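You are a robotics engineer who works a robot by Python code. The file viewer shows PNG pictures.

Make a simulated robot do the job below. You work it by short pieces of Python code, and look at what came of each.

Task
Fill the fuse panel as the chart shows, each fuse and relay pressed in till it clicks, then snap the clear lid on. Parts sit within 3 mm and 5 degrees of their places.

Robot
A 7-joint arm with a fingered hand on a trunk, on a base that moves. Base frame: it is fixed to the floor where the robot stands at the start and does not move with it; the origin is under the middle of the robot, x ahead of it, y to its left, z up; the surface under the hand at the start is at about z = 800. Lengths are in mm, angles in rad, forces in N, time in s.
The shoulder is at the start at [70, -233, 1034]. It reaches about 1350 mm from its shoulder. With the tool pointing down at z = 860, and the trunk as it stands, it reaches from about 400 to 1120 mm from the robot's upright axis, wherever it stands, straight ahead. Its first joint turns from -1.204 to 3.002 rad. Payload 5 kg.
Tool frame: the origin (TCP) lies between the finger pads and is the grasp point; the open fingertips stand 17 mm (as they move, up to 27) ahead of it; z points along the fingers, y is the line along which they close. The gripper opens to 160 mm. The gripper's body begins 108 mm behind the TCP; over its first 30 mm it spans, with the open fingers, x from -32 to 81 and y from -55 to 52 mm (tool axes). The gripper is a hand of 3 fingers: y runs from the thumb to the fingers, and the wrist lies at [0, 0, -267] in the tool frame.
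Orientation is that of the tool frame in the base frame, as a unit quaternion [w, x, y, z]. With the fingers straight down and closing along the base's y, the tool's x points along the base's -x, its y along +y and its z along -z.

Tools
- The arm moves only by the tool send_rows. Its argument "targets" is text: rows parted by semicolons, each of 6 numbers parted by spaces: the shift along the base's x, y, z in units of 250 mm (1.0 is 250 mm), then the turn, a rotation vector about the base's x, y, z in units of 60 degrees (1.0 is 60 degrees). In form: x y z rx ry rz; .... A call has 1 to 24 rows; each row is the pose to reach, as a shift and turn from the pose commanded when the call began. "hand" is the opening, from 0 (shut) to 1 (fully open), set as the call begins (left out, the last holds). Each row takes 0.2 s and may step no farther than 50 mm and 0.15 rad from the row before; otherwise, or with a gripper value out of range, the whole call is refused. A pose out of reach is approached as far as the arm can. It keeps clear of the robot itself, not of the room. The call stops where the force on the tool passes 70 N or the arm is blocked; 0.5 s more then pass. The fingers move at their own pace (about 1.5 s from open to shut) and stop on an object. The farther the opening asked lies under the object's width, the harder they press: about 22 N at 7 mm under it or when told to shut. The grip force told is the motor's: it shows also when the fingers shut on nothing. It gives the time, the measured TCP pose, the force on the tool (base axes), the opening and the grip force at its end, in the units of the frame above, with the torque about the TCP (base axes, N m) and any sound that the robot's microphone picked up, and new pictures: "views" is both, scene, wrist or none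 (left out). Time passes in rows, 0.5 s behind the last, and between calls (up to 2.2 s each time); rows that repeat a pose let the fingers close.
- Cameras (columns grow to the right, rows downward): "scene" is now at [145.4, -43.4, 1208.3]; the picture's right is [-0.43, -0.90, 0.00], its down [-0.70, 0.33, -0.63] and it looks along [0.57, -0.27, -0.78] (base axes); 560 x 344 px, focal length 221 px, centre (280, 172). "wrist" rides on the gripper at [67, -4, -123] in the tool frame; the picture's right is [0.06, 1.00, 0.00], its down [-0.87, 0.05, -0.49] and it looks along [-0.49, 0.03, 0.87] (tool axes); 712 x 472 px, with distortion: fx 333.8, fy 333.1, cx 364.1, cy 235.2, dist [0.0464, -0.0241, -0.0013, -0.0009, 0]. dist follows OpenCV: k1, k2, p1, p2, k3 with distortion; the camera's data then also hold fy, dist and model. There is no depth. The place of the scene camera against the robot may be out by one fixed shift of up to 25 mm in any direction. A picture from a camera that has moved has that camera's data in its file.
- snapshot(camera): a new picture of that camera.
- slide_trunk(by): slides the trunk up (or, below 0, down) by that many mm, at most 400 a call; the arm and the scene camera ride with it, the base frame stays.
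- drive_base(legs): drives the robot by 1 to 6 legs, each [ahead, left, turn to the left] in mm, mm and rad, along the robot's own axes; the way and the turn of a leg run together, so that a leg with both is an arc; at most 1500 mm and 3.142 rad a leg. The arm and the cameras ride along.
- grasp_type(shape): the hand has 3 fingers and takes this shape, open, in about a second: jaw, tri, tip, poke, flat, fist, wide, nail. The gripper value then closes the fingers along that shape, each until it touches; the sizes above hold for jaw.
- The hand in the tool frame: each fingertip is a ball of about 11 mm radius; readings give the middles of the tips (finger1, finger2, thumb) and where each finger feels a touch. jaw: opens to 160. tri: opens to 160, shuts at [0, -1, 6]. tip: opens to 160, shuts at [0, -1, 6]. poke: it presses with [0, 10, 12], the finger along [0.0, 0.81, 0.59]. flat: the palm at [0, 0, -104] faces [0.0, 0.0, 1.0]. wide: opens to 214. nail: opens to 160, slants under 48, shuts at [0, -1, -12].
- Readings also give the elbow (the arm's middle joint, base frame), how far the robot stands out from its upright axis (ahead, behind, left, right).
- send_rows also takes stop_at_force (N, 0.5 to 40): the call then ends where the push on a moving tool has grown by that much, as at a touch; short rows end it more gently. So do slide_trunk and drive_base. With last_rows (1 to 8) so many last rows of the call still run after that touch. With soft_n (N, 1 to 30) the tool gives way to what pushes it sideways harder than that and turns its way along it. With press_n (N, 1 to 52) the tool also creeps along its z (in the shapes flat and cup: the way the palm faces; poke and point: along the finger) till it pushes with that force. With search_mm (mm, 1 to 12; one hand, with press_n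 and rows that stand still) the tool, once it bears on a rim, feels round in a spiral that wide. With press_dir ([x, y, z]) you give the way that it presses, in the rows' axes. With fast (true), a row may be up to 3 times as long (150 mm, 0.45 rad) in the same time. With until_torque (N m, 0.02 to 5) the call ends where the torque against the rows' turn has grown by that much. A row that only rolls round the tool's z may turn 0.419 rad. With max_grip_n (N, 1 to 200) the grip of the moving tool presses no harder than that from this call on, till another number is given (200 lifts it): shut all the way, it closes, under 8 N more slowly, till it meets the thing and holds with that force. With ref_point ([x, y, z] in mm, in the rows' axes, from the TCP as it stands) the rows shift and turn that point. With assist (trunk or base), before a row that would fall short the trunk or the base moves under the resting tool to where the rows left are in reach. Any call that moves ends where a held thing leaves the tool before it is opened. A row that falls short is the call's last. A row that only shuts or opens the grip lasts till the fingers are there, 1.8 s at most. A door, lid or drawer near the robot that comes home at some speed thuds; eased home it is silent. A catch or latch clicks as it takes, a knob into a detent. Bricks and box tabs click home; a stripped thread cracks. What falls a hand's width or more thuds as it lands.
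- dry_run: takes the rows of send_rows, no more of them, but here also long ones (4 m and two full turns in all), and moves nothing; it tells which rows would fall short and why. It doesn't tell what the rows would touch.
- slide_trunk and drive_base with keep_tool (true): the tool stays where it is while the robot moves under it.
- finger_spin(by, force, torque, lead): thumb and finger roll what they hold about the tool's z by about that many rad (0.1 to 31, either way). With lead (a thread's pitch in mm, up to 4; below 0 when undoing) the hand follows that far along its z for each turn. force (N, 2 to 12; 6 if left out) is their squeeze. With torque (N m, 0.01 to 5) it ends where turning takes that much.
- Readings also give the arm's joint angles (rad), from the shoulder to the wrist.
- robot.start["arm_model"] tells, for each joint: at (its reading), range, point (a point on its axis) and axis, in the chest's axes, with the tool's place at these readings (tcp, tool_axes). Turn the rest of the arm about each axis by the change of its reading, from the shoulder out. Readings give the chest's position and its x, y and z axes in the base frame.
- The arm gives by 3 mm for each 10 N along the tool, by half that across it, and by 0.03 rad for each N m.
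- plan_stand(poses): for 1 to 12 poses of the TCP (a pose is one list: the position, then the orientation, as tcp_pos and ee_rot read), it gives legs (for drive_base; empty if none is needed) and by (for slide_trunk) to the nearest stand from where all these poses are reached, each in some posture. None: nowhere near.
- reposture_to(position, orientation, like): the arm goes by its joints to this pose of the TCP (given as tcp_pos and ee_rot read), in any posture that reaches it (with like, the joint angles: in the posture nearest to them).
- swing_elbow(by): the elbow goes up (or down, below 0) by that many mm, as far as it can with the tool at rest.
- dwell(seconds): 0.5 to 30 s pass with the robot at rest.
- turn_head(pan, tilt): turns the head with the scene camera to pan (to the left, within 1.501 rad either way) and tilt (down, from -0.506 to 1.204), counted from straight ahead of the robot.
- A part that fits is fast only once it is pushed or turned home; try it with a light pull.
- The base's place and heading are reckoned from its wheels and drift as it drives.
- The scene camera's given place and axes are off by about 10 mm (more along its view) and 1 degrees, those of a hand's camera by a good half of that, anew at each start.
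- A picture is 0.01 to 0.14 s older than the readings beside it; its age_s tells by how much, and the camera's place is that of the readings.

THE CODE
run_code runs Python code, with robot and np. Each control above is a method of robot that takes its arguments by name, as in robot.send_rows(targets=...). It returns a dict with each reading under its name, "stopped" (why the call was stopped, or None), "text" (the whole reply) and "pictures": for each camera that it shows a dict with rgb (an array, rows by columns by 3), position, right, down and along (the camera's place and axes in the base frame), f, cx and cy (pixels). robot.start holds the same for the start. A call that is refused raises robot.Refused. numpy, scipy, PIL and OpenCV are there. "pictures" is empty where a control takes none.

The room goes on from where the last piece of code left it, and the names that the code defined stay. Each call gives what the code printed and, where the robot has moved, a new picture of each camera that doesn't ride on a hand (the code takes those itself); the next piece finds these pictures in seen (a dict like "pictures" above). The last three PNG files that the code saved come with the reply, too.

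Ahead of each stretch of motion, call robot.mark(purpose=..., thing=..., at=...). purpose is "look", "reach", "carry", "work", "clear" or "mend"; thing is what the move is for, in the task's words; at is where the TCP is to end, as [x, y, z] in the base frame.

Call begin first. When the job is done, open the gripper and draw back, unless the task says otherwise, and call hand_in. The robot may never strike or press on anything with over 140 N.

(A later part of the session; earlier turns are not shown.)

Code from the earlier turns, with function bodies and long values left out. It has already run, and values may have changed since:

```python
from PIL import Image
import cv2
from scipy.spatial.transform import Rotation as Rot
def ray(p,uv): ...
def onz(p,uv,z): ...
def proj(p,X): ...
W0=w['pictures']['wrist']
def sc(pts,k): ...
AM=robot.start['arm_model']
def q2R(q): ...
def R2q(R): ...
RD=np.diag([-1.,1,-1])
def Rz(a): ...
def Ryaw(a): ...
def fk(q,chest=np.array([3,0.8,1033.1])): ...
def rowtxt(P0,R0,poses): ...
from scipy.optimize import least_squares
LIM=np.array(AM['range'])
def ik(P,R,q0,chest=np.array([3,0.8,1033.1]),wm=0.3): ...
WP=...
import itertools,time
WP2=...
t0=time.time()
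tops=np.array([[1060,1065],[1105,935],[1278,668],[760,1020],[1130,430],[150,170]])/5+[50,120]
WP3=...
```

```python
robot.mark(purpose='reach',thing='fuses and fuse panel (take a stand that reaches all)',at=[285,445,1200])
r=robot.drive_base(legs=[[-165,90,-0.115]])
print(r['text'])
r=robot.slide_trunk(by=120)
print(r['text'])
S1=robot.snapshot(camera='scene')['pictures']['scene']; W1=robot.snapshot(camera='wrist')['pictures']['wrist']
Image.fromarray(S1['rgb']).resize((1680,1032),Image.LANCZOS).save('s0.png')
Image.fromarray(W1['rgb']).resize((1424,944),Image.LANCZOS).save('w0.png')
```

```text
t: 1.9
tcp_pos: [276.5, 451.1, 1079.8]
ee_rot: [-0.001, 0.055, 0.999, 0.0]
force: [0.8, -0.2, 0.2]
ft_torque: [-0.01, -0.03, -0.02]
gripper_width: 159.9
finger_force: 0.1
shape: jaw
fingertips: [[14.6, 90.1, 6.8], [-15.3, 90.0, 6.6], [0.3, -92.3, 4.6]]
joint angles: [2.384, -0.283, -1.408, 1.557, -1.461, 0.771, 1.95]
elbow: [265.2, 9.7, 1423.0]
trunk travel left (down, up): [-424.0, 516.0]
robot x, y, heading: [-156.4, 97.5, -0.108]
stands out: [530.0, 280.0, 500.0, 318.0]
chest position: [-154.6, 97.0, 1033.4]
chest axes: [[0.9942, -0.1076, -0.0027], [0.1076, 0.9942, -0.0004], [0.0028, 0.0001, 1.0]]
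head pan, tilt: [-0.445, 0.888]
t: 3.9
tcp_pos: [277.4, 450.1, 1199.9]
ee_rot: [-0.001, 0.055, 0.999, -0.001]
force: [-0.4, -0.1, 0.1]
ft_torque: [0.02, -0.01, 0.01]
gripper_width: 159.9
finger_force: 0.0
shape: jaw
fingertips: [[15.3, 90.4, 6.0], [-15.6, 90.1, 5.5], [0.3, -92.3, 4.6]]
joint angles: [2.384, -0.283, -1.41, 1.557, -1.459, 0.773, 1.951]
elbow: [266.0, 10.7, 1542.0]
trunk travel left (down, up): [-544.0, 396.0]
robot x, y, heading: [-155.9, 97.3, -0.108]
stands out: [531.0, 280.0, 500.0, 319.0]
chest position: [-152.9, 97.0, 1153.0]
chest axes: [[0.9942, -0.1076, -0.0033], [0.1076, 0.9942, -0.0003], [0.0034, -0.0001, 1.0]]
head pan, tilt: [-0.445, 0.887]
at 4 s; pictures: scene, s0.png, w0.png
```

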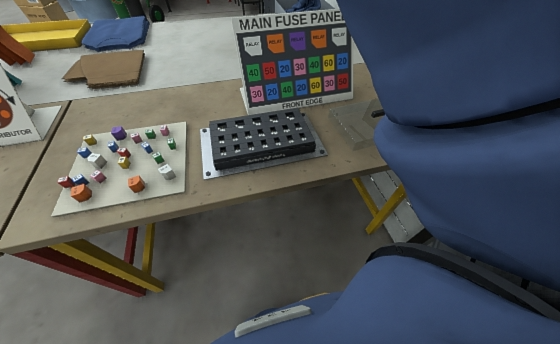

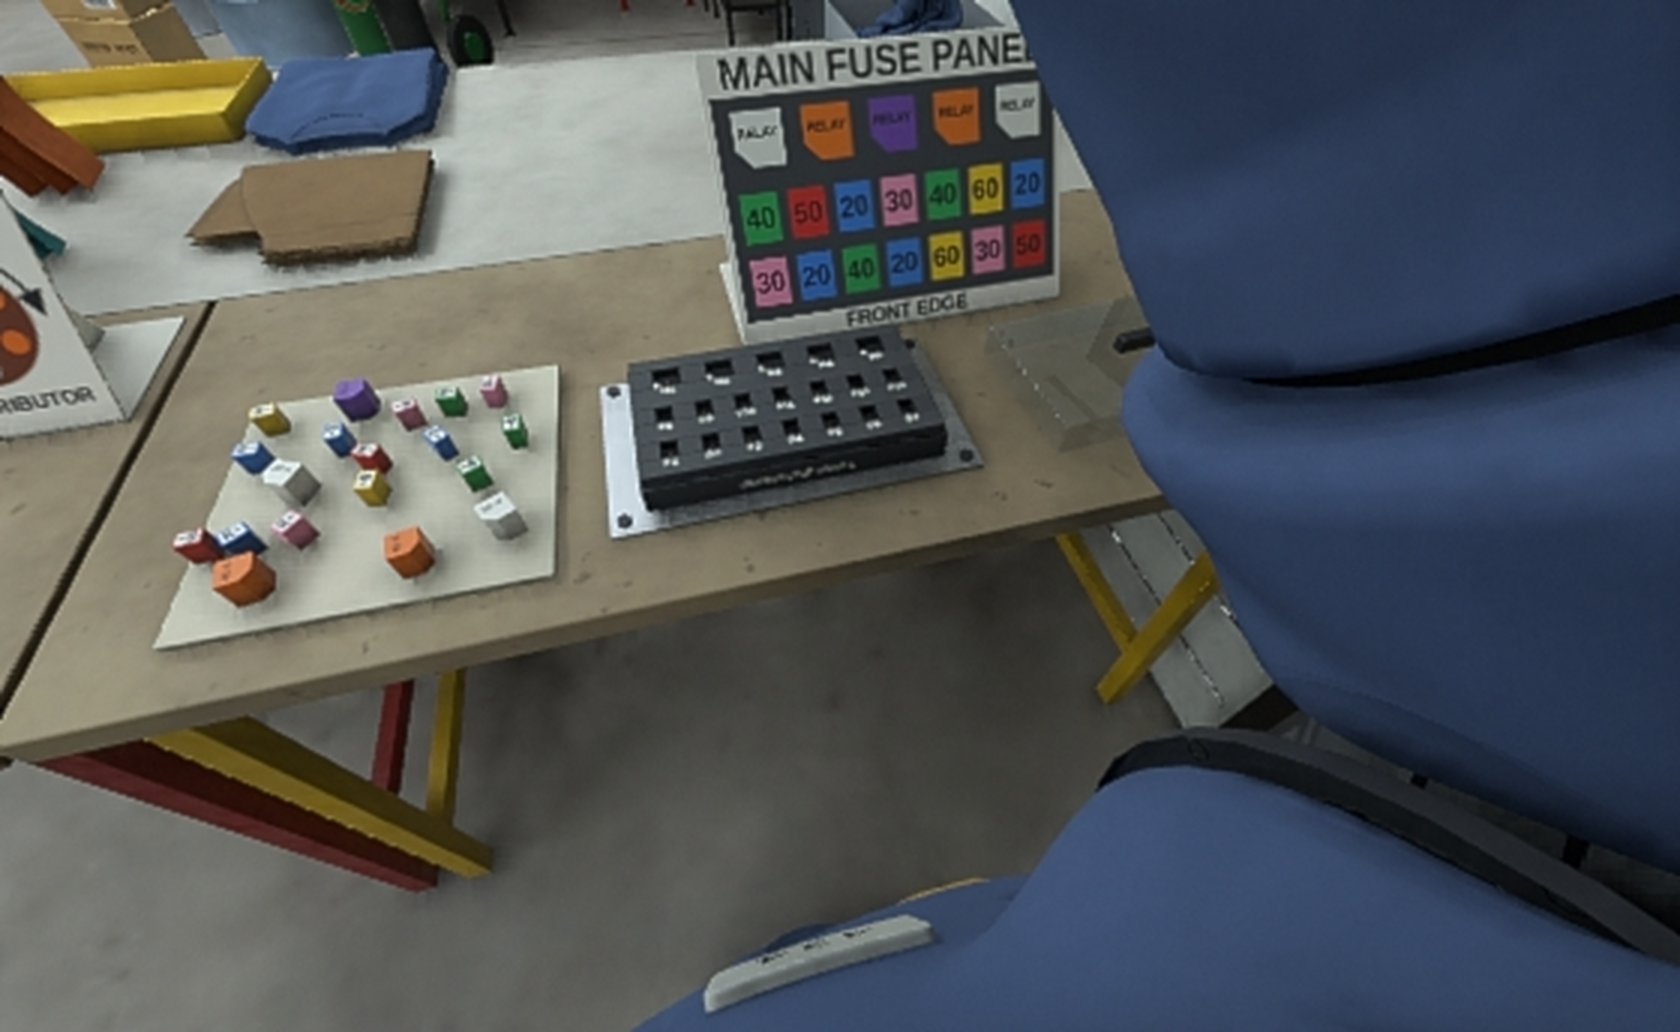

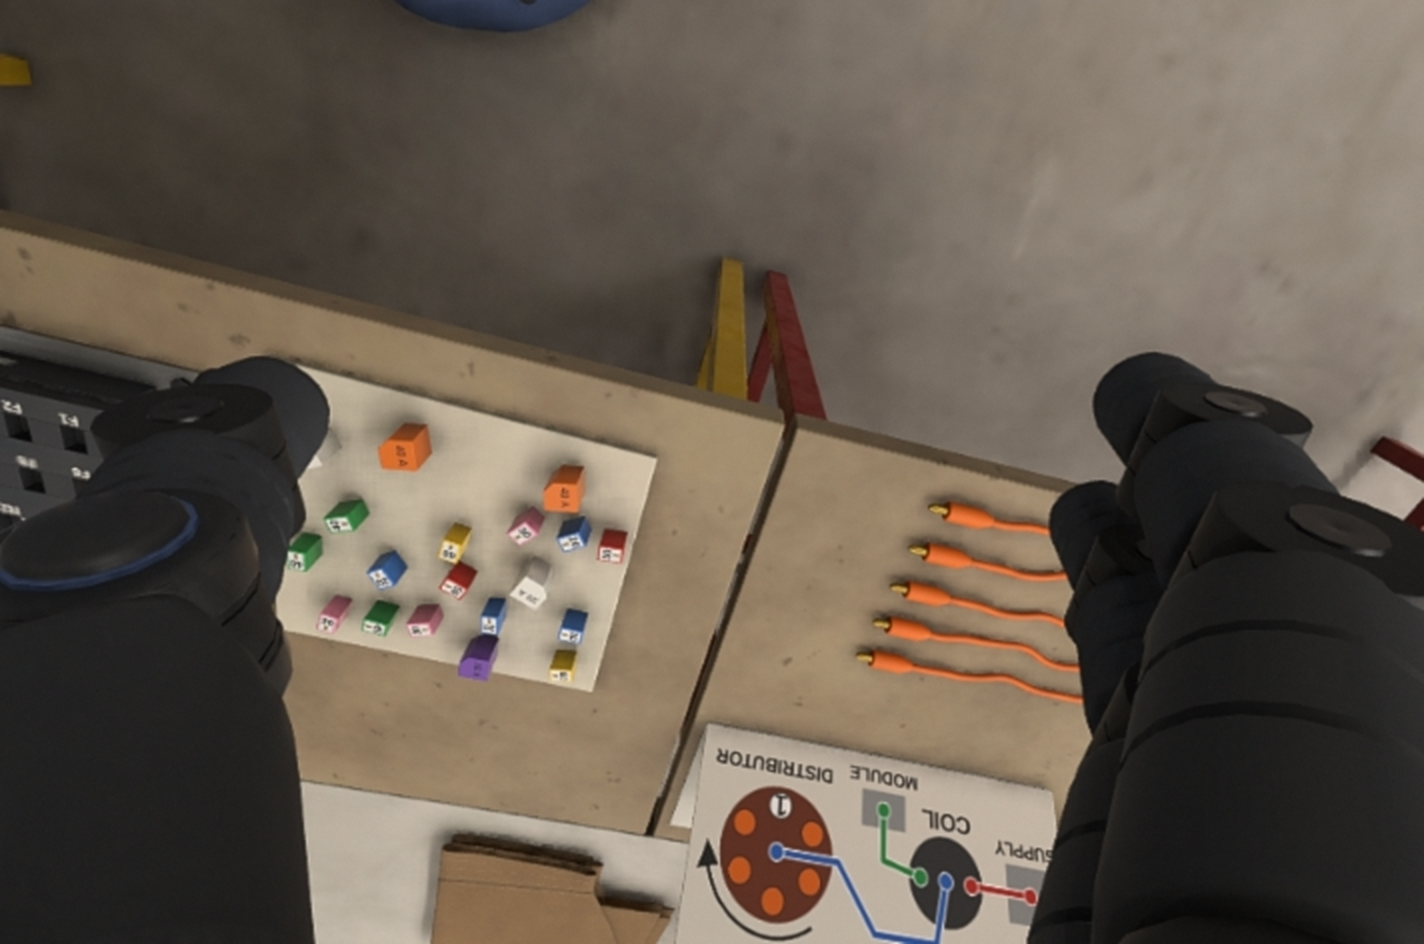

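```python
LOG=[]   # wrist pictures with the tool pose
ST={}
def upd(r):
    ST['P']=np.array(r['tcp_pos'],float); ST['R']=q2R(r['ee_rot']); ST['r']=r
    return r
def yaw_of(R): 
    M=R@RD.T; return np.degrees(np.arctan2(M[1,0]-M[0,1],M[0,0]+M[1,1]))
def brief(r):
    ks=['t','tcp_pos','force','ft_torque','gripper_width','finger_force','stopped']
    ex=[l for l in r['text'].split('\n') if l.split(':')[0] not in ('t','tcp_pos','ee_rot','force','ft_torque','gripper_width','finger_force','shape','fingertips','joint angles','elbow','trunk travel left (down, up)','robot x, y, heading','stands out','chest position','chest axes','head pan, tilt')]
    R=q2R(r['ee_rot'])
    print(' '.join(f'{k}={r.get(k)}' for k in ks),'yaw=%.1f'%yaw_of(R),'tilt=',np.degrees(R[:2,2]).round(2),'q=',r['joint angles'],'|',' / '.join(ex))
def keep(r,tag=''):
    p=r['pictures']['wrist']; p=dict(p); p['tag']=tag; p['P']=ST['P'].copy(); p['Rq']=ST['R'].copy(); p['tips']=ST['r']['fingertips']; p['gw']=ST['r']['gripper_width']
    LOG.append(p); return p
def show(p,name='w0.png',k=2):
    Image.fromarray(p['rgb']).resize((p['rgb'].shape[1]*k,p['rgb'].shape[0]*k),Image.LANCZOS).save(name)
def send(poses,**kw):
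    r=robot.send_rows(targets=rowtxt(ST['P'],ST['R'],poses),**kw); upd(r); brief(r); return r
def line(P1,R1,n,P0=None,R0=None,ease=True):
    P0=ST['P'] if P0 is None else np.array(P0,float); R0=ST['R'] if R0 is None else R0
    rv=Rot.from_matrix(R1@R0.T).as_rotvec(); out=[]
    for i in range(1,n+1):
        s=i/n
        if ease: s=0.5*s+0.5*(3*s*s-2*s**3)
        out.append((P0+(np.array(P1)-P0)*s,Rot.from_rotvec(rv*s).as_matrix()@R0))
    return out
robot.mark(purpose='reach',thing='fuses and relays on the mat',at=[480,210,1000])
r=upd(robot.grasp_type(shape='tip')); print(r['text'])
r=send(line([400,310,1070],Ryaw(-12),6),views='wrist'); p=keep(r,'in1'); show(p,'w0.png')
r=send(line([490,205,990],Ryaw(-17),5),views='wrist'); p=keep(r,'in2'); show(p,'w1.png')
print(r['text'])
```

```text
t: 4.8
tcp_pos: [277.2, 450.1, 1200.4]
ee_rot: [-0.001, 0.055, 0.999, 0.0]
force: [-0.2, 0.5, -1.1]
ft_torque: [0.02, -0.03, -0.02]
gripper_width: 159.9
finger_force: 0.0
shape: tip
fingertips: [[15.3, 90.4, 6.0], [-15.6, 90.1, 5.5], [0.3, -92.3, 4.6]]
joint angles: [2.384, -0.283, -1.41, 1.557, -1.459, 0.773, 1.95]
elbow: [266.0, 10.7, 1542.0]
trunk travel left (down, up): [-544.0, 396.0]
robot x, y, heading: [-155.9, 97.3, -0.108]
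stands out: [530.0, 280.0, 500.0, 319.0]
chest position: [-153.1, 96.9, 1153.0]
chest axes: [[0.9942, -0.1076, -0.0032], [0.1076, 0.9942, -0.0002], [0.0032, -0.0001, 1.0]]
head pan, tilt: [-0.445, 0.887]
t=7.1 tcp_pos=[397.9, 310.9, 1070.1] force=[0.4, 0.1, -0.2] ft_torque=[0.02, 0.02, 0.0] gripper_width=160.0 finger_force=0.0 stopped=None yaw=-11.8 tilt= [-0.02 -0.23] q= [2.334, -0.073, -1.766, 1.805, -1.121, 0.675, 2.054] | joints allow a turn about the tool's z of: [1.047, -4.189]
t=8.7 tcp_pos=[492.2, 204.2, 988.8] force=[-0.7, -0.1, 0.5] ft_torque=[0.01, -0.01, 0.01] gripper_width=160.0 finger_force=0.0 stopped=None yaw=-17.1 tilt= [0.02 0.11] q= [2.225, 0.054, -1.936, 1.817, -1.089, 0.552, 1.97] | joints allow a turn about the tool's z of: [1.047, -4.363]
t: 8.7
tcp_pos: [492.2, 204.2, 988.8]
ee_rot: [0.0, 0.149, 0.989, 0.001]
force: [-0.7, -0.1, 0.5]
ft_torque: [0.01, -0.01, 0.01]
gripper_width: 160.0
finger_force: 0.0
shape: tip
fingertips: [[15.3, 90.4, 6.0], [-15.6, 90.1, 5.5], [0.3, -92.3, 4.6]]
joint angles: [2.225, 0.054, -1.936, 1.817, -1.089, 0.552, 1.97]
elbow: [338.6, -186.4, 1487.4]
joints allow a turn about the tool's z of: [1.047, -4.363]
trunk travel left (down, up): [-544.0, 396.0]
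robot x, y, heading: [-156.0, 97.3, -0.108]
stands out: [693.0, 280.0, 282.0, 319.0]
chest position: [-152.1, 94.7, 1153.3]
chest axes: [[0.9942, -0.1076, -0.0043], [0.1076, 0.9942, 0.0011], [0.0041, -0.0016, 1.0]]
head pan, tilt: [-0.445, 0.888]
at 9 s; pictures: scene, w0.png, w1.png
```

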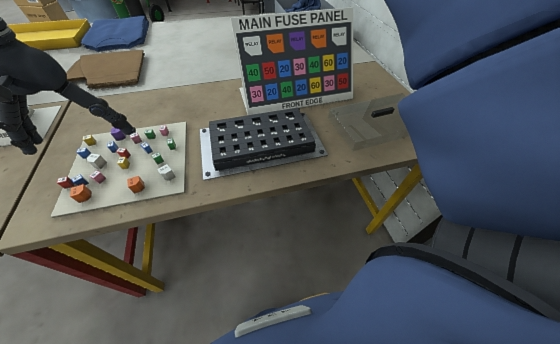

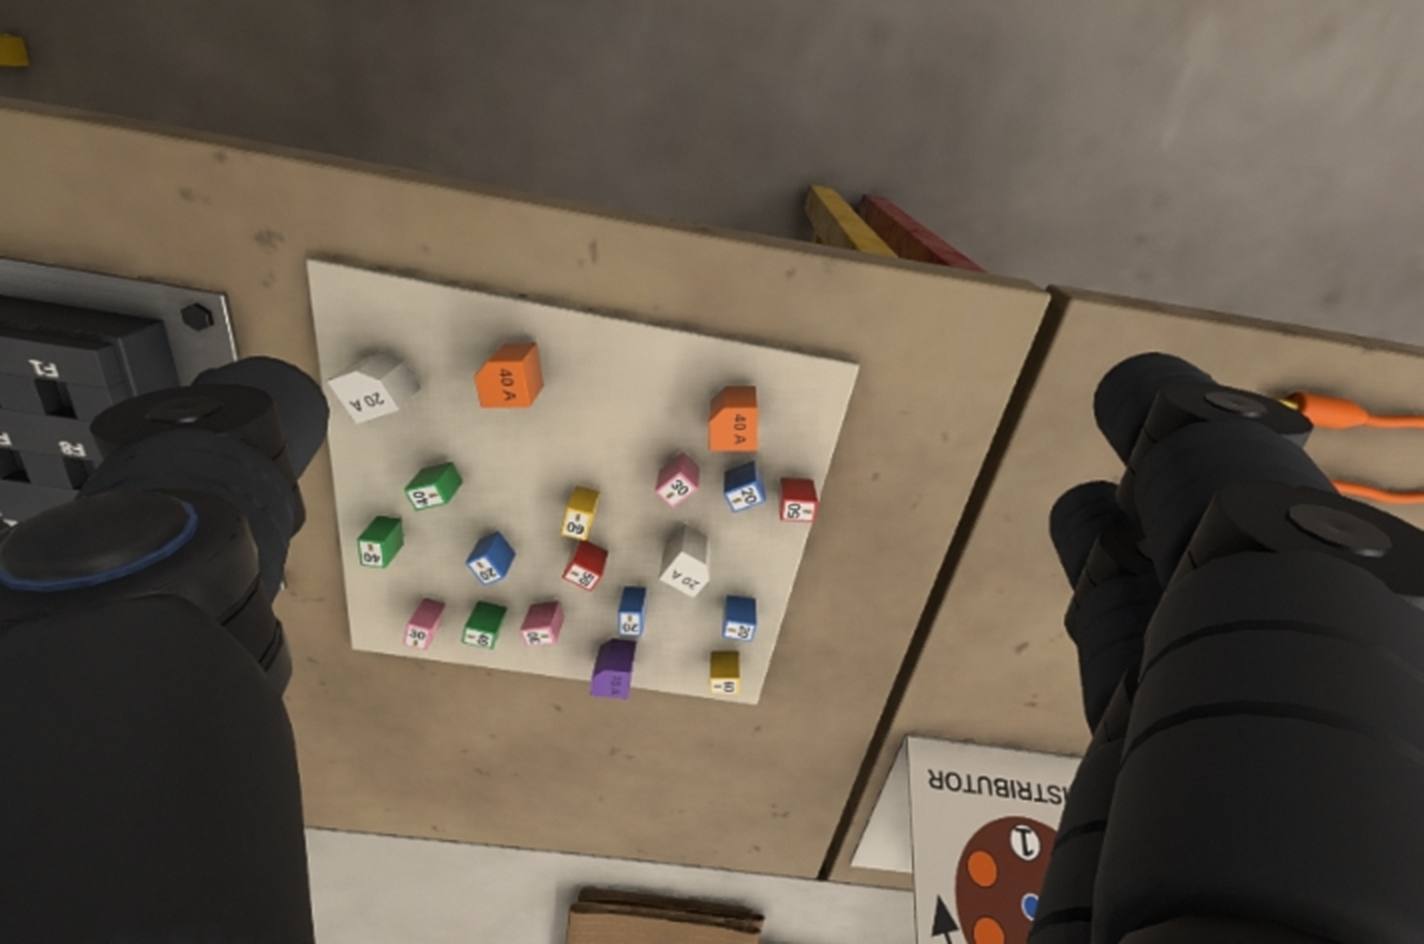

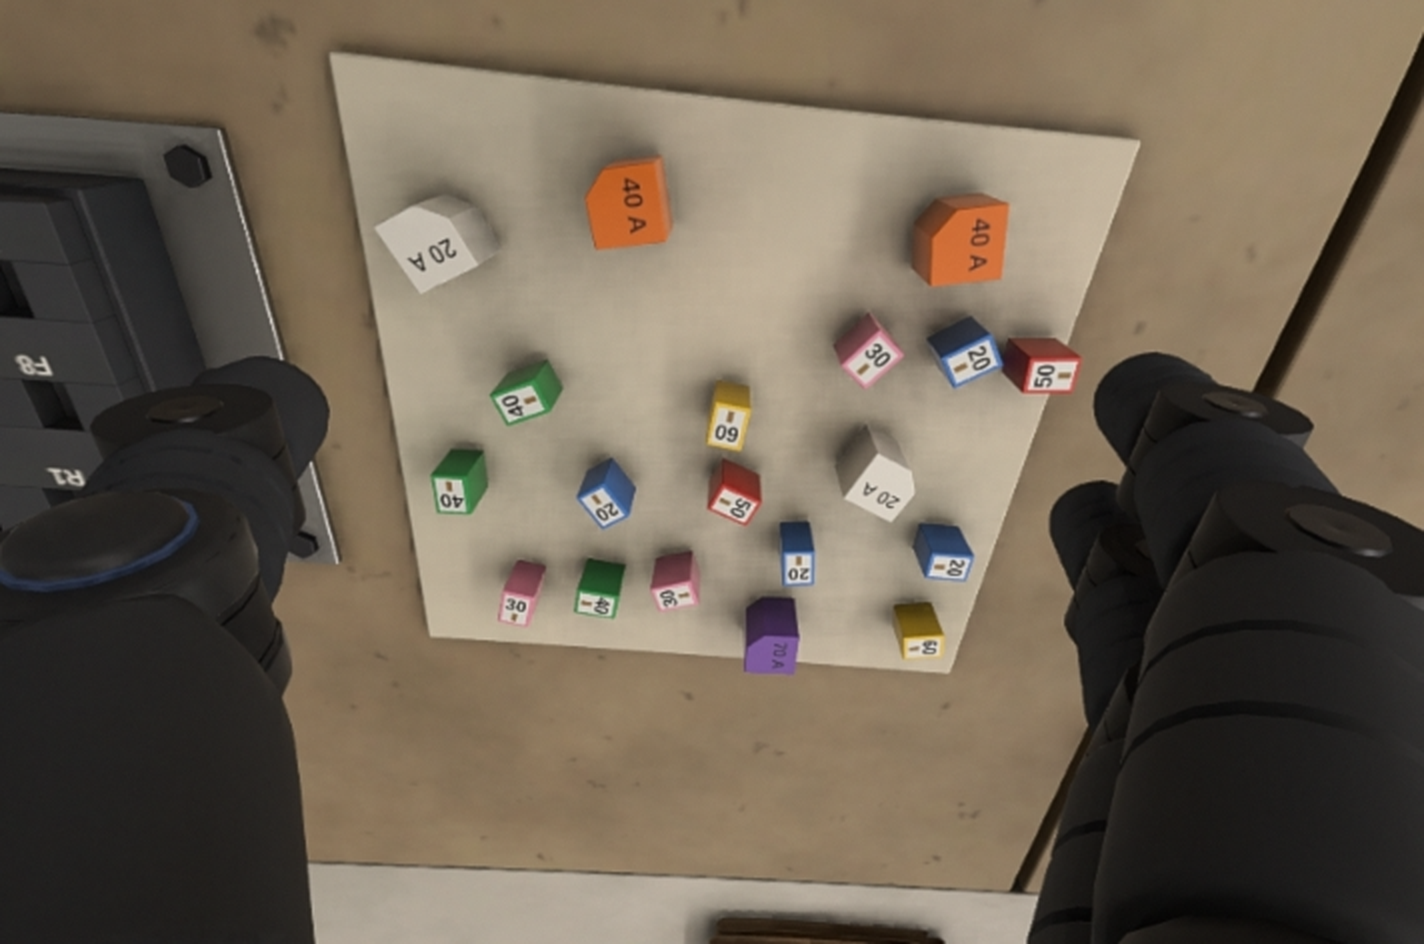

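```python
p=LOG[-1]
def crop(p,x0,y0,x1,y1,k,name):
    im=Image.fromarray(p['rgb'][y0:y1,x0:x1]).resize(((x1-x0)*k,(y1-y0)*k),Image.BICUBIC); im.save(name)
crop(p,180,60,390,270,6,'a.png'); crop(p,390,80,560,280,6,'b.png'); crop(p,230,250,500,350,6,'c.png')
for p in LOG:
    Rc=np.stack([p['right'],p['down'],p['along']],1)
    print(p['Rq'].T@(p['position']-p['P'])); print(np.array2string(p['Rq'].T@Rc,precision=4))
```

```text
[  66.75   -4.45 -121.41]
[[ 0.0628 -0.8693 -0.4903]
 [ 0.998   0.0549  0.0303]
 [ 0.0006 -0.4913  0.871 ]]
[  65.99   -4.08 -123.39]
[[ 0.0598 -0.8702 -0.4891]
 [ 0.9982  0.0523  0.0294]
 [ 0.0001 -0.49    0.8718]]
at 9 s; pictures: a.png, b.png, c.png
```

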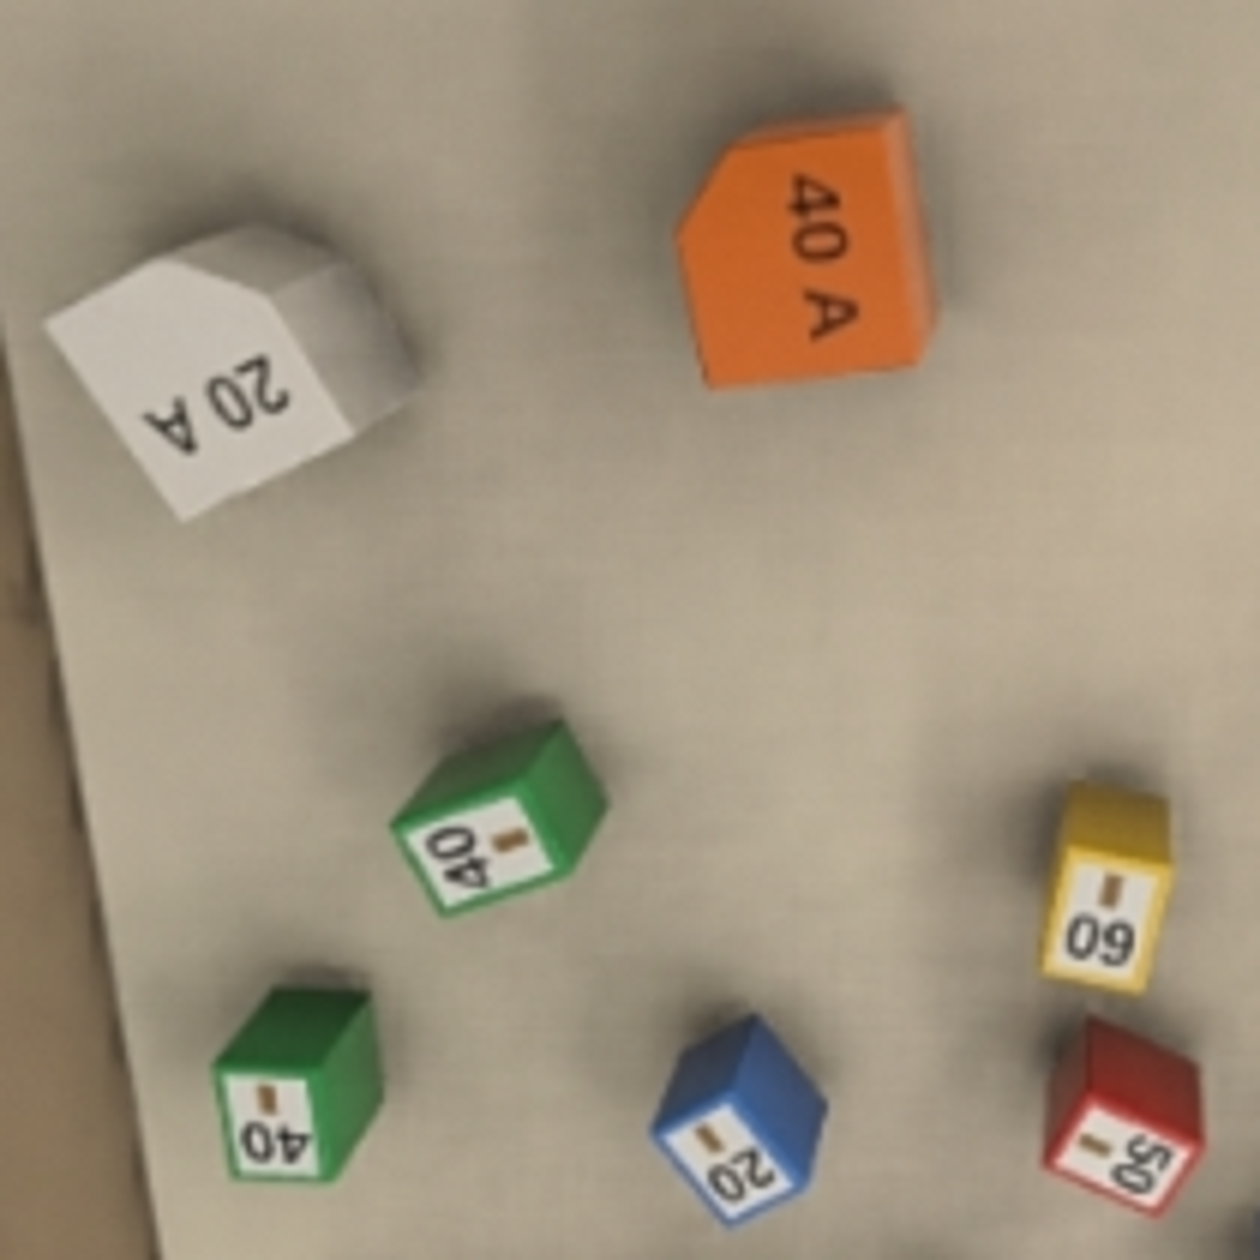

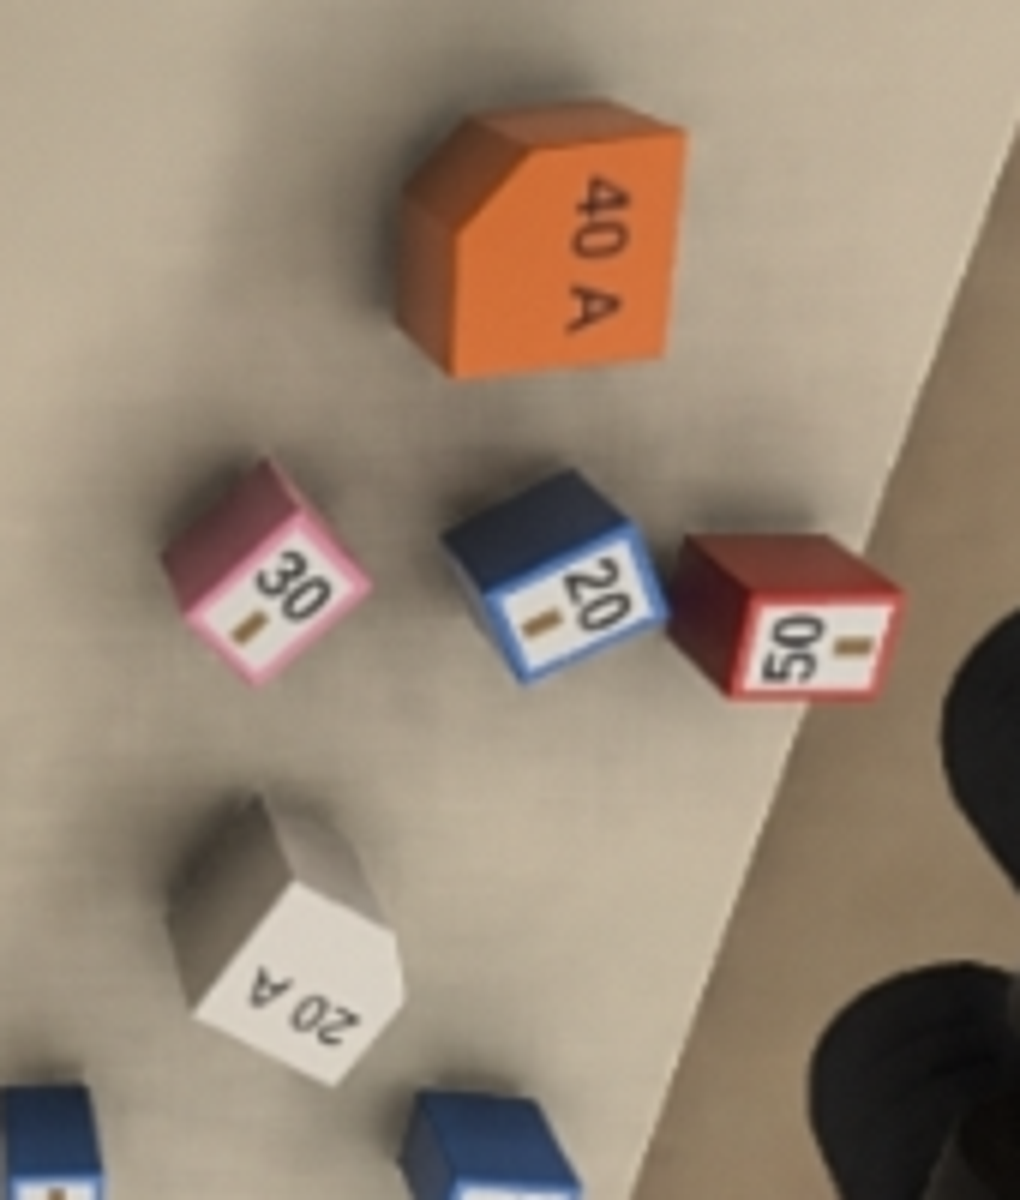

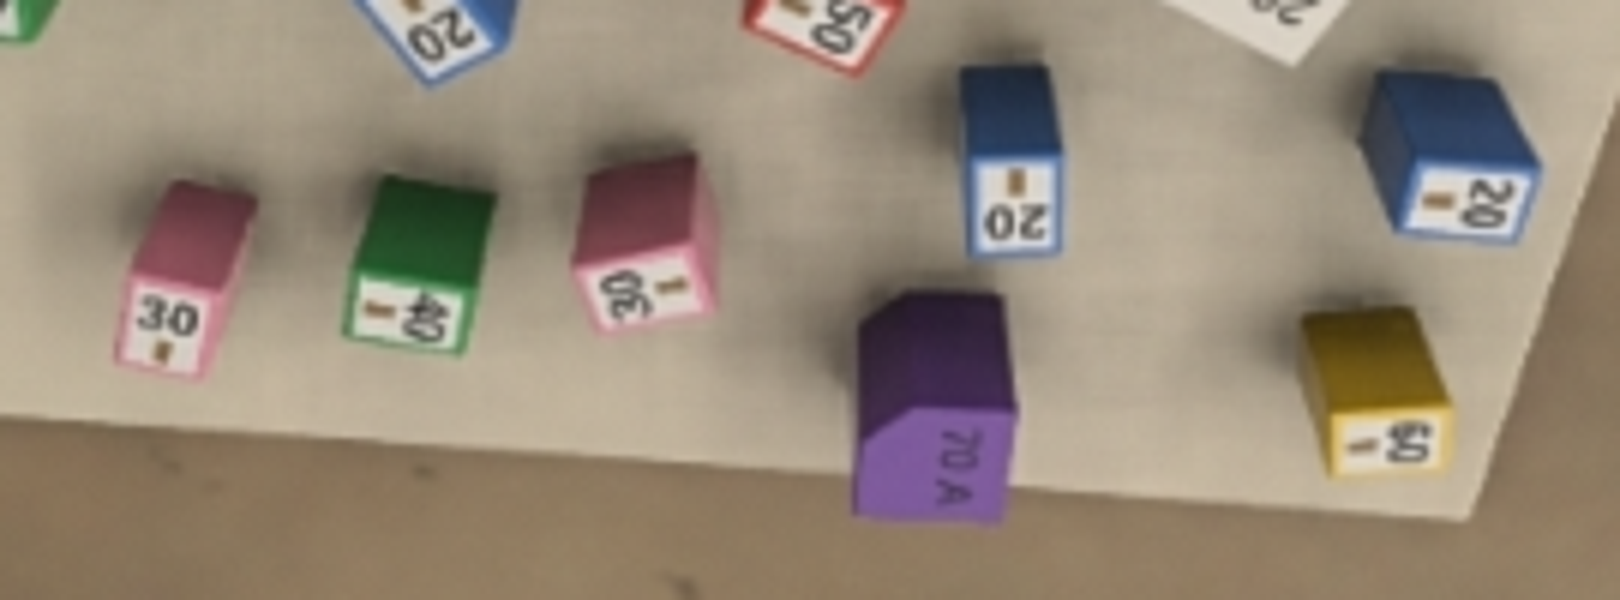

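```python
w=robot.snapshot(camera='wrist'); W2=w['pictures']['wrist']; print(w['text'])
for p in [LOG[-1],W2,W1,W0]:
    print(p['position'],np.array2string(np.r_[p['right'],p['down'],p['along']],precision=4),p['age_s'])
d=W2['rgb'].astype(float)-LOG[-1]['rgb']; print(np.abs(d).mean())
g1=cv2.cvtColor(LOG[-1]['rgb'],cv2.COLOR_RGB2GRAY).astype(np.float32)[50:330,180:530]; g2=cv2.cvtColor(W2['rgb'],cv2.COLOR_RGB2GRAY).astype(np.float32)[50:330,180:530]
print(cv2.phaseCorrelate(g1,g2))
```

```text
taken
[ 427.9  219.5 1112.2] [ 0.2369  0.9715  0.0019  0.8468 -0.2074  0.4898  0.4763 -0.1143 -0.8719] 0.048
[ 427.9  219.5 1112.2] [ 0.2369  0.9715  0.0019  0.8468 -0.2074  0.4898  0.4763 -0.1143 -0.8719] 0.048
[ 210.2  451.6 1322.4] [ 0.045   0.999   0.0002  0.871  -0.0393  0.4896  0.4891 -0.0218 -0.8719] 0.043
[ 326.   392.9 1202.8] [-0.0626  0.9981 -0.0003  0.8696  0.0548  0.4907  0.4898  0.0305 -0.8713] 0.037
2.433731868532978
((0.0023216489107653615, 0.0011014193242999681), 0.9912439010761402)
at 9 s; pictures: none, as the robot has not moved
```

```python
src = r'''
from scipy.ndimage import map_coordinates, gaussian_filter
KD=np.array([0.0464,-0.0241,-0.0013,-0.0009,0.]); FX,FY,CX,CY=333.8,333.1,364.1,235.2
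def camof(p,ext=None,dv=None):
    R=np.stack([p['right'],p['down'],p['along']],1); u,_,vt=np.linalg.svd(R); R=u@vt; C=np.array(p['position'],float)
    for e in (ext,dv):
        if e is not None:
            C=C+R@e[:3]; R=R@Rot.from_rotvec(np.radians(e[3:6])).as_matrix()
    return C,R
PPO=np.zeros(2)
def pj(cam,X):
    C,R=cam; c=(np.asarray(X,float).reshape(-1,3)-C)@R
    x=c[:,0]/c[:,2]; y=c[:,1]/c[:,2]; r2=x*x+y*y; k=1+KD[0]*r2+KD[1]*r2*r2
    xd=x*k+2*KD[2]*x*y+KD[3]*(r2+2*x*x); yd=y*k+KD[2]*(r2+2*y*y)+2*KD[3]*x*y
    return np.stack([FX*xd+CX,FY*yd+CY],1)+PPO
def bp(cam,uv,z=None):
    C,R=cam; K=np.array([[FX,0,CX],[0,FY,CY],[0,0,1]])
    n=cv2.undistortPoints((np.array(uv,float).reshape(-1,2)-PPO).reshape(-1,1,2),K,KD).reshape(-1,2)
    d=np.c_[n,np.ones(len(n))]@R.T
    if z is None: return d
    return C+d*((z-C[2])/d[:,2])[:,None]
COL={'green':[50,140,60],'blue':[60,100,170],'yellow':[200,170,40],'red':[170,35,35],'pink':[200,110,140],'orange':[210,100,35],'purple':[110,65,150],'grey':[200,198,190]}
def poly(kind,D):
    if kind=='f':
        a,b=D['fl']/2,D['fw']/2; return np.array([[a,b],[-a,b],[-a,-b],[a,-b]]),D['fh']
    a,b,c=D['rl']/2,D['rw']/2,D['rc']; return np.array([[a,b],[-a+c,b],[-a,b-c],[-a,-b],[a,-b]]),D['rh']
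def part_edges(kind,D):
    """list of (A,B,type,faces); local frame, z=0 at the bottom"""
    pl,h=poly(kind,D); n=len(pl); E=[]
    for i in range(n):
        j=(i+1)%n
        E.append((np.r_[pl[i],h],np.r_[pl[j],h],'e',('t',i)))
        E.append((np.r_[pl[i],0],np.r_[pl[j],0],'e',('b',i)))
        E.append((np.r_[pl[j],0],np.r_[pl[j],h],'e',(i,j)))
    if kind=='f':
        a,b=D['ll']/2,D['lw']/2; q=np.array([[a,b],[-a,b],[-a,-b],[a,-b]])
        for i in range(4): E.append((np.r_[q[i],h],np.r_[q[(i+1)%4],h],'l',('t','t')))
    return E
def vis_faces(kind,D,T,R,C):
    pl,h=poly(kind,D); c=R.T@(C-T); v={'t':c[2]>h,'b':c[2]<0}
    for i in range(len(pl)):
        d=pl[(i+1)%len(pl)]-pl[i]; v[i]=(c[:2]-pl[i])@np.array([d[1],-d[0]])>0
    return v
def hull_mask(cam,kind,D,T,R,shape,grow=0):
    pl,h=poly(kind,D); V=np.r_[np.c_[pl,np.zeros(len(pl))],np.c_[pl,np.full(len(pl),h)]]@R.T+T
    m=np.zeros(shape[:2],np.uint8)
    if ((V-cam[0])@cam[1][:,2]).min()<20: return m>0
    uv=pj(cam,V)
    if np.abs(uv).max()>3000: return m>0
    cv2.fillConvexPoly(m,cv2.convexHull((uv*16).astype(np.int32)),1,shift=4)
    if grow: m=cv2.dilate(m,np.ones((2*grow+1,2*grow+1),np.uint8))
    return m>0
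def chan(p,col):
    key='ch_'+col
    if key not in p:
        im=p['rgb'].astype(np.float32)
        if col in('grey','lum'): g=im.mean(2)
        else:
            c=np.array(COL[col],float); c-=c.mean(); c/=np.linalg.norm(c); g=im@c
        p[key]=gaussian_filter(g,0.5)
    return p[key]
def search(img,uv,nrm,rad,sign):
    ts=np.arange(-rad-1,rad+1.01,0.25); pts=uv[:,None,:]+nrm[:,None,:]*ts[None,:,None]
    tn=np.c_[-nrm[:,1],nrm[:,0]][:,None,:]
    pr=sum(map_coordinates(img,[(pts+o*tn)[...,1],(pts+o*tn)[...,0]],order=1,mode='nearest') for o in(-1,0,1))/3
    g=(pr[:,6:]-pr[:,:-6])/1.5; tg=ts[3:-3]
    g=np.abs(g) if sign==0 else g*sign
    k=(g*np.exp(-0.5*(tg/(1.5*rad))**2)).argmax(1); off=np.zeros(len(uv)); st=g[np.arange(len(uv)),k]
    for i in range(len(uv)):
        lo=hi=k[i]; th=0.6*st[i]
        while lo>0 and g[i,lo-1]>th: lo-=1
        while hi<len(tg)-1 and g[i,hi+1]>th: hi+=1
        w_=np.maximum(g[i,lo:hi+1]-th,0)+1e-9; off[i]=(w_*tg[lo:hi+1]).sum()/w_.sum()
        if k[i] in(0,len(tg)-1): st[i]=0
    return off,st
def finger_mask(p):
    if 'fm' not in p:
        im=cv2.GaussianBlur(p['rgb'],(5,5),0).astype(int); m=((im.max(2)<62)&(im.max(2)-im.min(2)<16)).astype(np.uint8)
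        m=cv2.morphologyEx(m,cv2.MORPH_OPEN,np.ones((7,7),np.uint8)); p['fm']=cv2.dilate(m,np.ones((7,7),np.uint8))>0
    return p['fm']
def measure_part(p,cam,kind,col,D,T,R,rad,occ=None,step=3.0):
    """returns edge index, fraction, normal, found pixel"""
    v=vis_faces(kind,D,T,R,cam[0]); pl,h=poly(kind,D); out=[]
    cen=pj(cam,R@[0,0,h/2]+T)[0]; top=pj(cam,R@[0,0,h]+T)[0]; H,W_=p['rgb'].shape[:2]
    for ei,(A,B,ty,fs) in enumerate(part_edges(kind,D)):
        nv=int(v[fs[0]])+int(v[fs[1]])
        if nv==0: continue
        a,b=pj(cam,np.array([A,B])@R.T+T); L=np.linalg.norm(b-a)
        if L<6 or L>600: continue
        s=np.linspace(2.2/L,1-2.2/L,max(2,int(L/step))); uv=pj(cam,(A+(B-A)*s[:,None])@R.T+T)
        n=np.array([(b-a)[1],-(b-a)[0]])/L
        ref=top if 't' in fs and v['t'] else cen
        if n@((a+b)/2-ref)<0: n=-n
        if ty=='l': img,sg,th,rd=chan(p,'lum'),-1,6,min(rad,2.5)
        elif nv==1:
            if col=='grey':
                img,th,rd=chan(p,'lum'),5,rad; sg=-1 if 't' in fs else 0
            else: img,sg,th,rd=chan(p,col),-1,5,rad
        elif 't' in fs and kind=='r': img,sg,th,rd=chan(p,'lum'),(-1 if col=='grey' else 0),4,min(rad,2.5)
        else: continue
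        ok=(uv[:,0]>4)&(uv[:,0]<W_-5)&(uv[:,1]>4)&(uv[:,1]<H-5)
        if occ is not None: ok&=~occ[np.clip(uv[:,1].round().astype(int),0,H-1),np.clip(uv[:,0].round().astype(int),0,W_-1)]
        if not ok.any(): continue
        s,uv=s[ok],uv[ok]; off,st=search(img,uv,np.tile(n,(len(s),1)),rd,sg)
        for i in np.where(st>th)[0]: out.append([ei,s[i],*n,*(uv[i]+n*off[i])])
    return np.array(out).reshape(-1,6)
def resid_part(M,cam,kind,D,T,R,E=None):
    if E is None:
        e=part_edges(kind,D); E=(np.array([x[0] for x in e]),np.array([x[1] for x in e]))
    i=M[:,0].astype(int); X=E[0][i]+(E[1][i]-E[0][i])*M[:,1:2]
    return ((pj(cam,X@R.T+T)-M[:,4:6])*M[:,2:4]).sum(1)
def draw(p,cam,items,D,box,k,name,pts=None,segs=None):
    x0,y0,x1,y1=[int(v) for v in box]; x0=max(x0,0);y0=max(y0,0);x1=min(x1,p['rgb'].shape[1]);y1=min(y1,p['rgb'].shape[0])
    im=cv2.resize(p['rgb'][y0:y1,x0:x1],None,fx=k,fy=k,interpolation=cv2.INTER_CUBIC)
    f=lambda u: tuple((((np.clip(u,-2000,2000)-[x0,y0]+0.5)*k-0.5)*16).round().astype(int).tolist())
    for kind,T,R in items:
        if (T-cam[0])@cam[1][:,2]<30: continue
        v=vis_faces(kind,D,T,R,cam[0])
        for A,B,ty,fs in part_edges(kind,D):
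            if v[fs[0]] or v[fs[1]]:
                a,b=pj(cam,np.array([A,B])@R.T+T); cv2.line(im,f(a),f(b),(0,255,255),1,cv2.LINE_AA,4)
    if segs is not None:
        for A,B in segs:
            u=pj(cam,np.array(A)+(np.array(B)-A)*np.linspace(0,1,9)[:,None])
            for a,b in zip(u[:-1],u[1:]): cv2.line(im,f(a),f(b),(255,255,0),1,cv2.LINE_AA,4)
    if pts is not None:
        for u in pts: cv2.circle(im,f(u),20,(255,0,255),-1,cv2.LINE_AA,4)
    if name: Image.fromarray(im).save(name)
    return im
'''
open('vis.py','w').write(src); exec(src)
p2=LOG[1]; p1=LOG[0]; pW1=dict(W1); pW1['tag']='w1'
cam=camof(p2)
# triangulate a few hand-picked points for a first scale
def tri(ps,uvs,ext=None):
    A=np.zeros((3,3));b=np.zeros(3)
    for p,u in zip(ps,uvs):
        c=camof(p,ext); d=bp(c,u)[0]; d/=np.linalg.norm(d); M=np.eye(3)-np.outer(d,d); A+=M;b+=M@c[0]
    X=np.linalg.solve(A,b); return X,[np.round(pj(camof(p,ext),X)[0]-u,1) for p,u in zip(ps,uvs)]
for uv in [[[657,457],[859,365],[1140,141]],[[592,690],[757,703],[949,673]],[[529,608],[696,596],[891,521]]]:
    print(tri([pW1,p1,p2],sc(uv,2)))
for uv in [[[307,259],[331,52]],[[352,648],[430,636]],[[328,382],[376,228]],[[361,423],[421,293]]]:
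    print(tri([p1,p2],sc(uv,2)))
X=bp(cam,sc([[44,325],[183,521],[353,436],[272,299],[168,259]],6)+[180,60],838); print(X,np.linalg.norm(X-np.roll(X,1,0),axis=1))
X=bp(cam,sc([[1060,848],[1174,866],[1143,996],[1038,977]],6)+[180,60],834); print(X,np.linalg.norm(X-np.roll(X,1,0),axis=1))
```

```text
(array([484.4 , 376.91, 806.37]), [array([0.3, 0.8]), array([ 0.2, -0.2]), array([-1.2, -1.2])])
(array([766.09, 279.21, 807.28]), [array([0.1, 0.8]), array([-0.2,  0.2]), array([-0.2, -1.6])])
(array([612.92, 253.54, 850.11]), [array([1.3, 1. ]), array([-2.5,  0.5]), array([ 0.5, -2.4])])
(array([380.41,  74.66, 804.45]), [array([0.1, 0. ]), array([-0.1, -0. ])])
(array([676.54, -36.54, 788.89]), [array([0.2, 0.1]), array([-0.3, -0.1])])
(array([440.94,  77.1 , 838.18]), [array([0., 0.]), array([-0., -0.])])
(array([468.72,  81.02, 834.1 ]), [array([-0.8, -0.2]), array([1.2, 0.3])])
[[440.82  76.42 838.  ]
 [467.81  81.96 838.  ]
 [462.63 108.8  838.  ]
 [444.48 106.03 838.  ]
 [437.13  95.45 838.  ]] [19.39 27.55 27.33 18.36 12.88]
[[543.62 184.55 834.  ]
 [550.58 200.57 834.  ]
 [571.11 190.94 834.  ]
 [563.96 175.8  834.  ]] [22.14 17.46 22.68 16.74]
at 9 s; pictures: none, as the robot has not moved
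```

```python
D={'fl':22.,'fw':16.5,'fh':32.,'ll':18.5,'lw':13.5,'rl':27.5,'rw':27.5,'rc':9.,'rh':35.,'z0':803.}
PARTS={}
fu={'gA':('green',(513,406),(530,399)),'gB':('green',(453,500),(449,486)),'bA':('blue',(607,512),(596,497)),'yA':('yellow',(727,433),(730,417)),'rA':('red',(740,508),(724,502)),
'pA':('pink',(877,355),(863,369)),'bB':('blue',(978,358),(962,367)),'rB':('red',(1044,375),(1065,375)),'bC':('blue',(798,573),(797,560)),'bD':('blue',(956,567),(938,564)),
'yB':('yellow',(931,647),(914,648)),'pB':('pink',(667,597),(683,594)),'gC':('green',(603,605),(586,604)),'pC':('pink',(515,605),(514,617))}
for k,(c,a,b) in fu.items():
    A,B=bp(cam,sc([a,b],2),835); d=A-B; PARTS[k]=dict(kind='f',col=c,x=np.r_[(0.57*A+0.43*B)[:2],np.degrees(np.arctan2(d[1],d[0]))])
# relays: top-left, top-right, bottom-right corners as the text reads
re={'RgA':('grey',sc([[353,436],[183,521],[44,325]],6)+[180,60]),'RoA':('orange',sc([[880,120],[918,365],[708,390]],6)+[180,60]),
'RoB':('orange',sc([[688,128],[664,358],[452,380]],6)+[390,80]),'RgB':('grey',sc([[334,1088],[193,1016],[295,880]],6)+[390,80]),'Rp':('purple',sc([[1018,408],[1003,524],[852,516]],6)+[230,250])}
for k,(c,uv) in re.items():
    A,B,C=bp(cam,uv,838); d=B-C; PARTS[k]=dict(kind='r',col=c,x=np.r_[((A+C)/2)[:2],np.degrees(np.arctan2(d[1],d[0]))])
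EXT=np.zeros(6)
def TR(x,D): return np.array([x[0],x[1],D['z0']]),Rz(x[2])
def occ_for(p,cam,k,names,D):
    T,_=TR(PARTS[k]['x'],D); m=finger_mask(p).copy(); d=np.linalg.norm(T[:2]-cam[0][:2])
    for o in names:
        if o!=k and np.linalg.norm(PARTS[o]['x'][:2]-T[:2])<100:
            To,Ro=TR(PARTS[o]['x'],D)
            if np.linalg.norm(To[:2]-cam[0][:2])<d: m|=hull_mask(cam,PARTS[o]['kind'],D,To,Ro,p['rgb'].shape,2)
    return m
from scipy.sparse import lil_matrix
def joint(views,rad,dk,fit_ext=True,sv=(0.5,0.1),se=(4,0.5),verbose=True):
    """views: list of pictures, p['on'] = parts on the mat"""
    global EXT,D
    meas=[]
    for vi,p in enumerate(views):
        p.setdefault('dv',np.zeros(6)); cam=camof(p,EXT,p['dv'])
        for k in p['on']:
            o=PARTS[k]; T,R=TR(o['x'],D)
            if (T-cam[0])@cam[1][:,2]<60: continue
            u=pj(cam,T)[0]
            if not(0<u[0]<712 and 0<u[1]<472): continue
            M=measure_part(p,cam,o['kind'],o['col'],D,T,R,rad,occ_for(p,cam,k,p['on'],D))
            if len(M)>8: meas.append((vi,k,M))
    names=sorted({k for _,k,_ in meas}); nv=len(views)
    x0=np.r_[EXT,[D[k] for k in dk],np.concatenate([p['dv'] for p in views]),np.concatenate([PARTS[k]['x'] for k in names])]
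    o1=6+len(dk); o2=o1+6*nv; E0=EXT.copy()
    def f(x):
        Dd={**D,**dict(zip(dk,x[6:o1]))}; cams=[camof(p,x[:6],x[o1+6*i:o1+6*i+6]) for i,p in enumerate(views)]
        Es={}
        for kd in 'fr':
            e=part_edges(kd,Dd); Es[kd]=(np.array([a[0] for a in e]),np.array([a[1] for a in e]))
        r=[]
        for vi,k,M in meas:
            j=o2+3*names.index(k); T,R=TR(x[j:j+3],Dd); kd=PARTS[k]['kind']
            e=resid_part(M,cams[vi],kd,Dd,T,R,Es[kd])/0.5
            r.append(np.sign(e)*np.sqrt(np.log1p(e*e))*0.6)
        r.append(x[:6]/np.repeat(se,3) if fit_ext else (x[:6]-E0)*1e3)
        r.append((x[o1:o2].reshape(-1,6)/np.repeat(sv,3)).ravel())
        return np.concatenate(r)
    n=len(f(x0)); S=lil_matrix((n,len(x0)),dtype=int); a=0
    for vi,k,M in meas:
        j=o2+3*names.index(k); S[a:a+len(M),:o1]=1; S[a:a+len(M),o1+6*vi:o1+6*vi+6]=1; S[a:a+len(M),j:j+3]=1; a+=len(M)
    for i in range(6): S[a+i,i]=1
    for i in range(6*nv): S[a+6+i,o1+i]=1
    from scipy.optimize._numdiff import approx_derivative, group_columns
    grp=group_columns(S); x=x0.copy(); lam=1e-4; c0=(f(x)**2).sum()
    for it in range(8):
        J=approx_derivative(f,x,method='2-point',abs_step=1e-4,sparsity=(S,grp)).toarray(); r=f(x); H=J.T@J
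        for _ in range(6):
            dx=-np.linalg.solve(H+lam*np.eye(len(x)),J.T@r); c=(f(x+dx)**2).sum()
            if c<c0: break
            lam=lam*10+0.01
        if c>c0: break
        x+=dx; lam/=5; done=c0-c<0.05; c0=c
        if done: break
    EXT=x[:6].copy(); D={**D,**dict(zip(dk,x[6:o1]))}
    for i,p in enumerate(views): p['dv']=x[o1+6*i:o1+6*i+6].copy()
    for i,k in enumerate(names): PARTS[k]['x']=x[o2+3*i:o2+3*i+3].copy()
    if verbose:
        sd=np.sqrt(np.diag(np.linalg.inv(H+1e-9*np.eye(len(x)))))
        print('n',a,'cost/n %.3f'%(c0/a),'EXT',EXT,'sd',sd[:6],{k:round(float(v),2) for k,v in D.items()})
    return meas
for p in (pW1,p1,p2): p['on']=list(PARTS)
t0=time.time()
joint([p2],3,[],False); joint([p2],2.5,['fl','fw','fh','ll','lw','rl','rw','rh','rc'],False)
dk=list(D)
for rad in (4,3,2,1.5): joint([pW1,p1,p2],rad,dk)
print(time.time()-t0)
for p in (pW1,p1,p2): print(p['dv'])
for k,o in PARTS.items(): print(k,o['x'])
def items(names): return [(PARTS[k]['kind'],*TR(PARTS[k]['x'],D)) for k in names]
draw(p2,camof(p2,EXT,p2['dv']),items(PARTS),D,(180,60,560,350),4,'a.png');
draw(p1,camof(p1,EXT,p1['dv']),items(PARTS),D,(150,160,430,360),5,'b.png');
```

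```text
n 924 cost/n 0.300 EXT [ 0. -0.  0.  0. -0. -0.] sd [0. 0. 0. 0. 0. 0.] {'fl': 22.0, 'fw': 16.5, 'fh': 32.0, 'll': 18.5, 'lw': 13.5, 'rl': 27.5, 'rw': 27.5, 'rc': 9.0, 'rh': 35.0, 'z0': 803.0}
n 933 cost/n 0.190 EXT [ 0. -0.  0.  0. -0. -0.] sd [0. 0. 0. 0. 0. 0.] {'fl': 22.31, 'fw': 16.98, 'fh': 27.54, 'll': 19.62, 'lw': 13.7, 'rl': 28.23, 'rw': 28.22, 'rc': 8.92, 'rh': 32.33, 'z0': 803.0}
n 1988 cost/n 0.222 EXT [-0.91  0.46  0.15  0.17 -0.13 -0.58] sd [3.87 3.9  3.97 0.16 0.15 0.24] {'fl': 21.48, 'fw': 16.48, 'fh': 26.15, 'll': 19.06, 'lw': 13.59, 'rl': 27.38, 'rw': 27.45, 'rc': 8.78, 'rh': 31.07, 'z0': 812.05}
n 1969 cost/n 0.202 EXT [-0.74  0.55  0.19  0.17 -0.14 -0.57] sd [3.87 3.9  3.97 0.16 0.15 0.24] {'fl': 21.48, 'fw': 16.53, 'fh': 26.14, 'll': 19.06, 'lw': 13.61, 'rl': 27.39, 'rw': 27.45, 'rc': 8.73, 'rh': 30.92, 'z0': 812.1}
n 1959 cost/n 0.179 EXT [-0.68  0.64  0.24  0.19 -0.15 -0.6 ] sd [3.87 3.9  3.97 0.16 0.15 0.24] {'fl': 21.49, 'fw': 16.53, 'fh': 26.15, 'll': 19.06, 'lw': 13.63, 'rl': 27.42, 'rw': 27.43, 'rc': 8.7, 'rh': 30.92, 'z0': 812.02}
n 1945 cost/n 0.163 EXT [-0.65  0.68  0.26  0.2  -0.16 -0.62] sd [3.87 3.9  3.97 0.16 0.15 0.24] {'fl': 21.49, 'fw': 16.52, 'fh': 26.17, 'll': 19.07, 'lw': 13.65, 'rl': 27.44, 'rw': 27.43, 'rc': 8.7, 'rh': 30.97, 'z0': 811.93}
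12.97507929801941
[ 0.03  0.02  0.04  0.01  0.   -0.  ]
[-0.01  0.17 -0.14 -0.02 -0.03 -0.01]
[-0.03 -0.19  0.1   0.02  0.02 -0.02]
gA [522.37  99.66 -82.32]
gB [559.49  49.77 -19.46]
bA [582.25 118.2   16.72]
yA [554.62 186.99 -24.46]
rA [595.93 180.46  50.4 ]
pA [537.8  254.52 121.96]
bB [547.65 295.85 106.32]
rB [ 562.23  328.24 -103.63]
bC [639.96 203.9  -10.93]
bD [656.14 278.54  71.76]
yB [708.66 260.98  84.67]
pB [643.45 137.24 -91.07]
gC [639.23  95.55  63.16]
pC [632.34  53.27 148.46]
RgA [451.08  92.33  11.71]
RoA [454.55 170.41  82.84]
RoB [498.34 295.47  82.71]
RgB [599.42 251.55 -42.45]
Rp [690.79 179.39  74.61]
at 9 s; pictures: a.png, b.png
```

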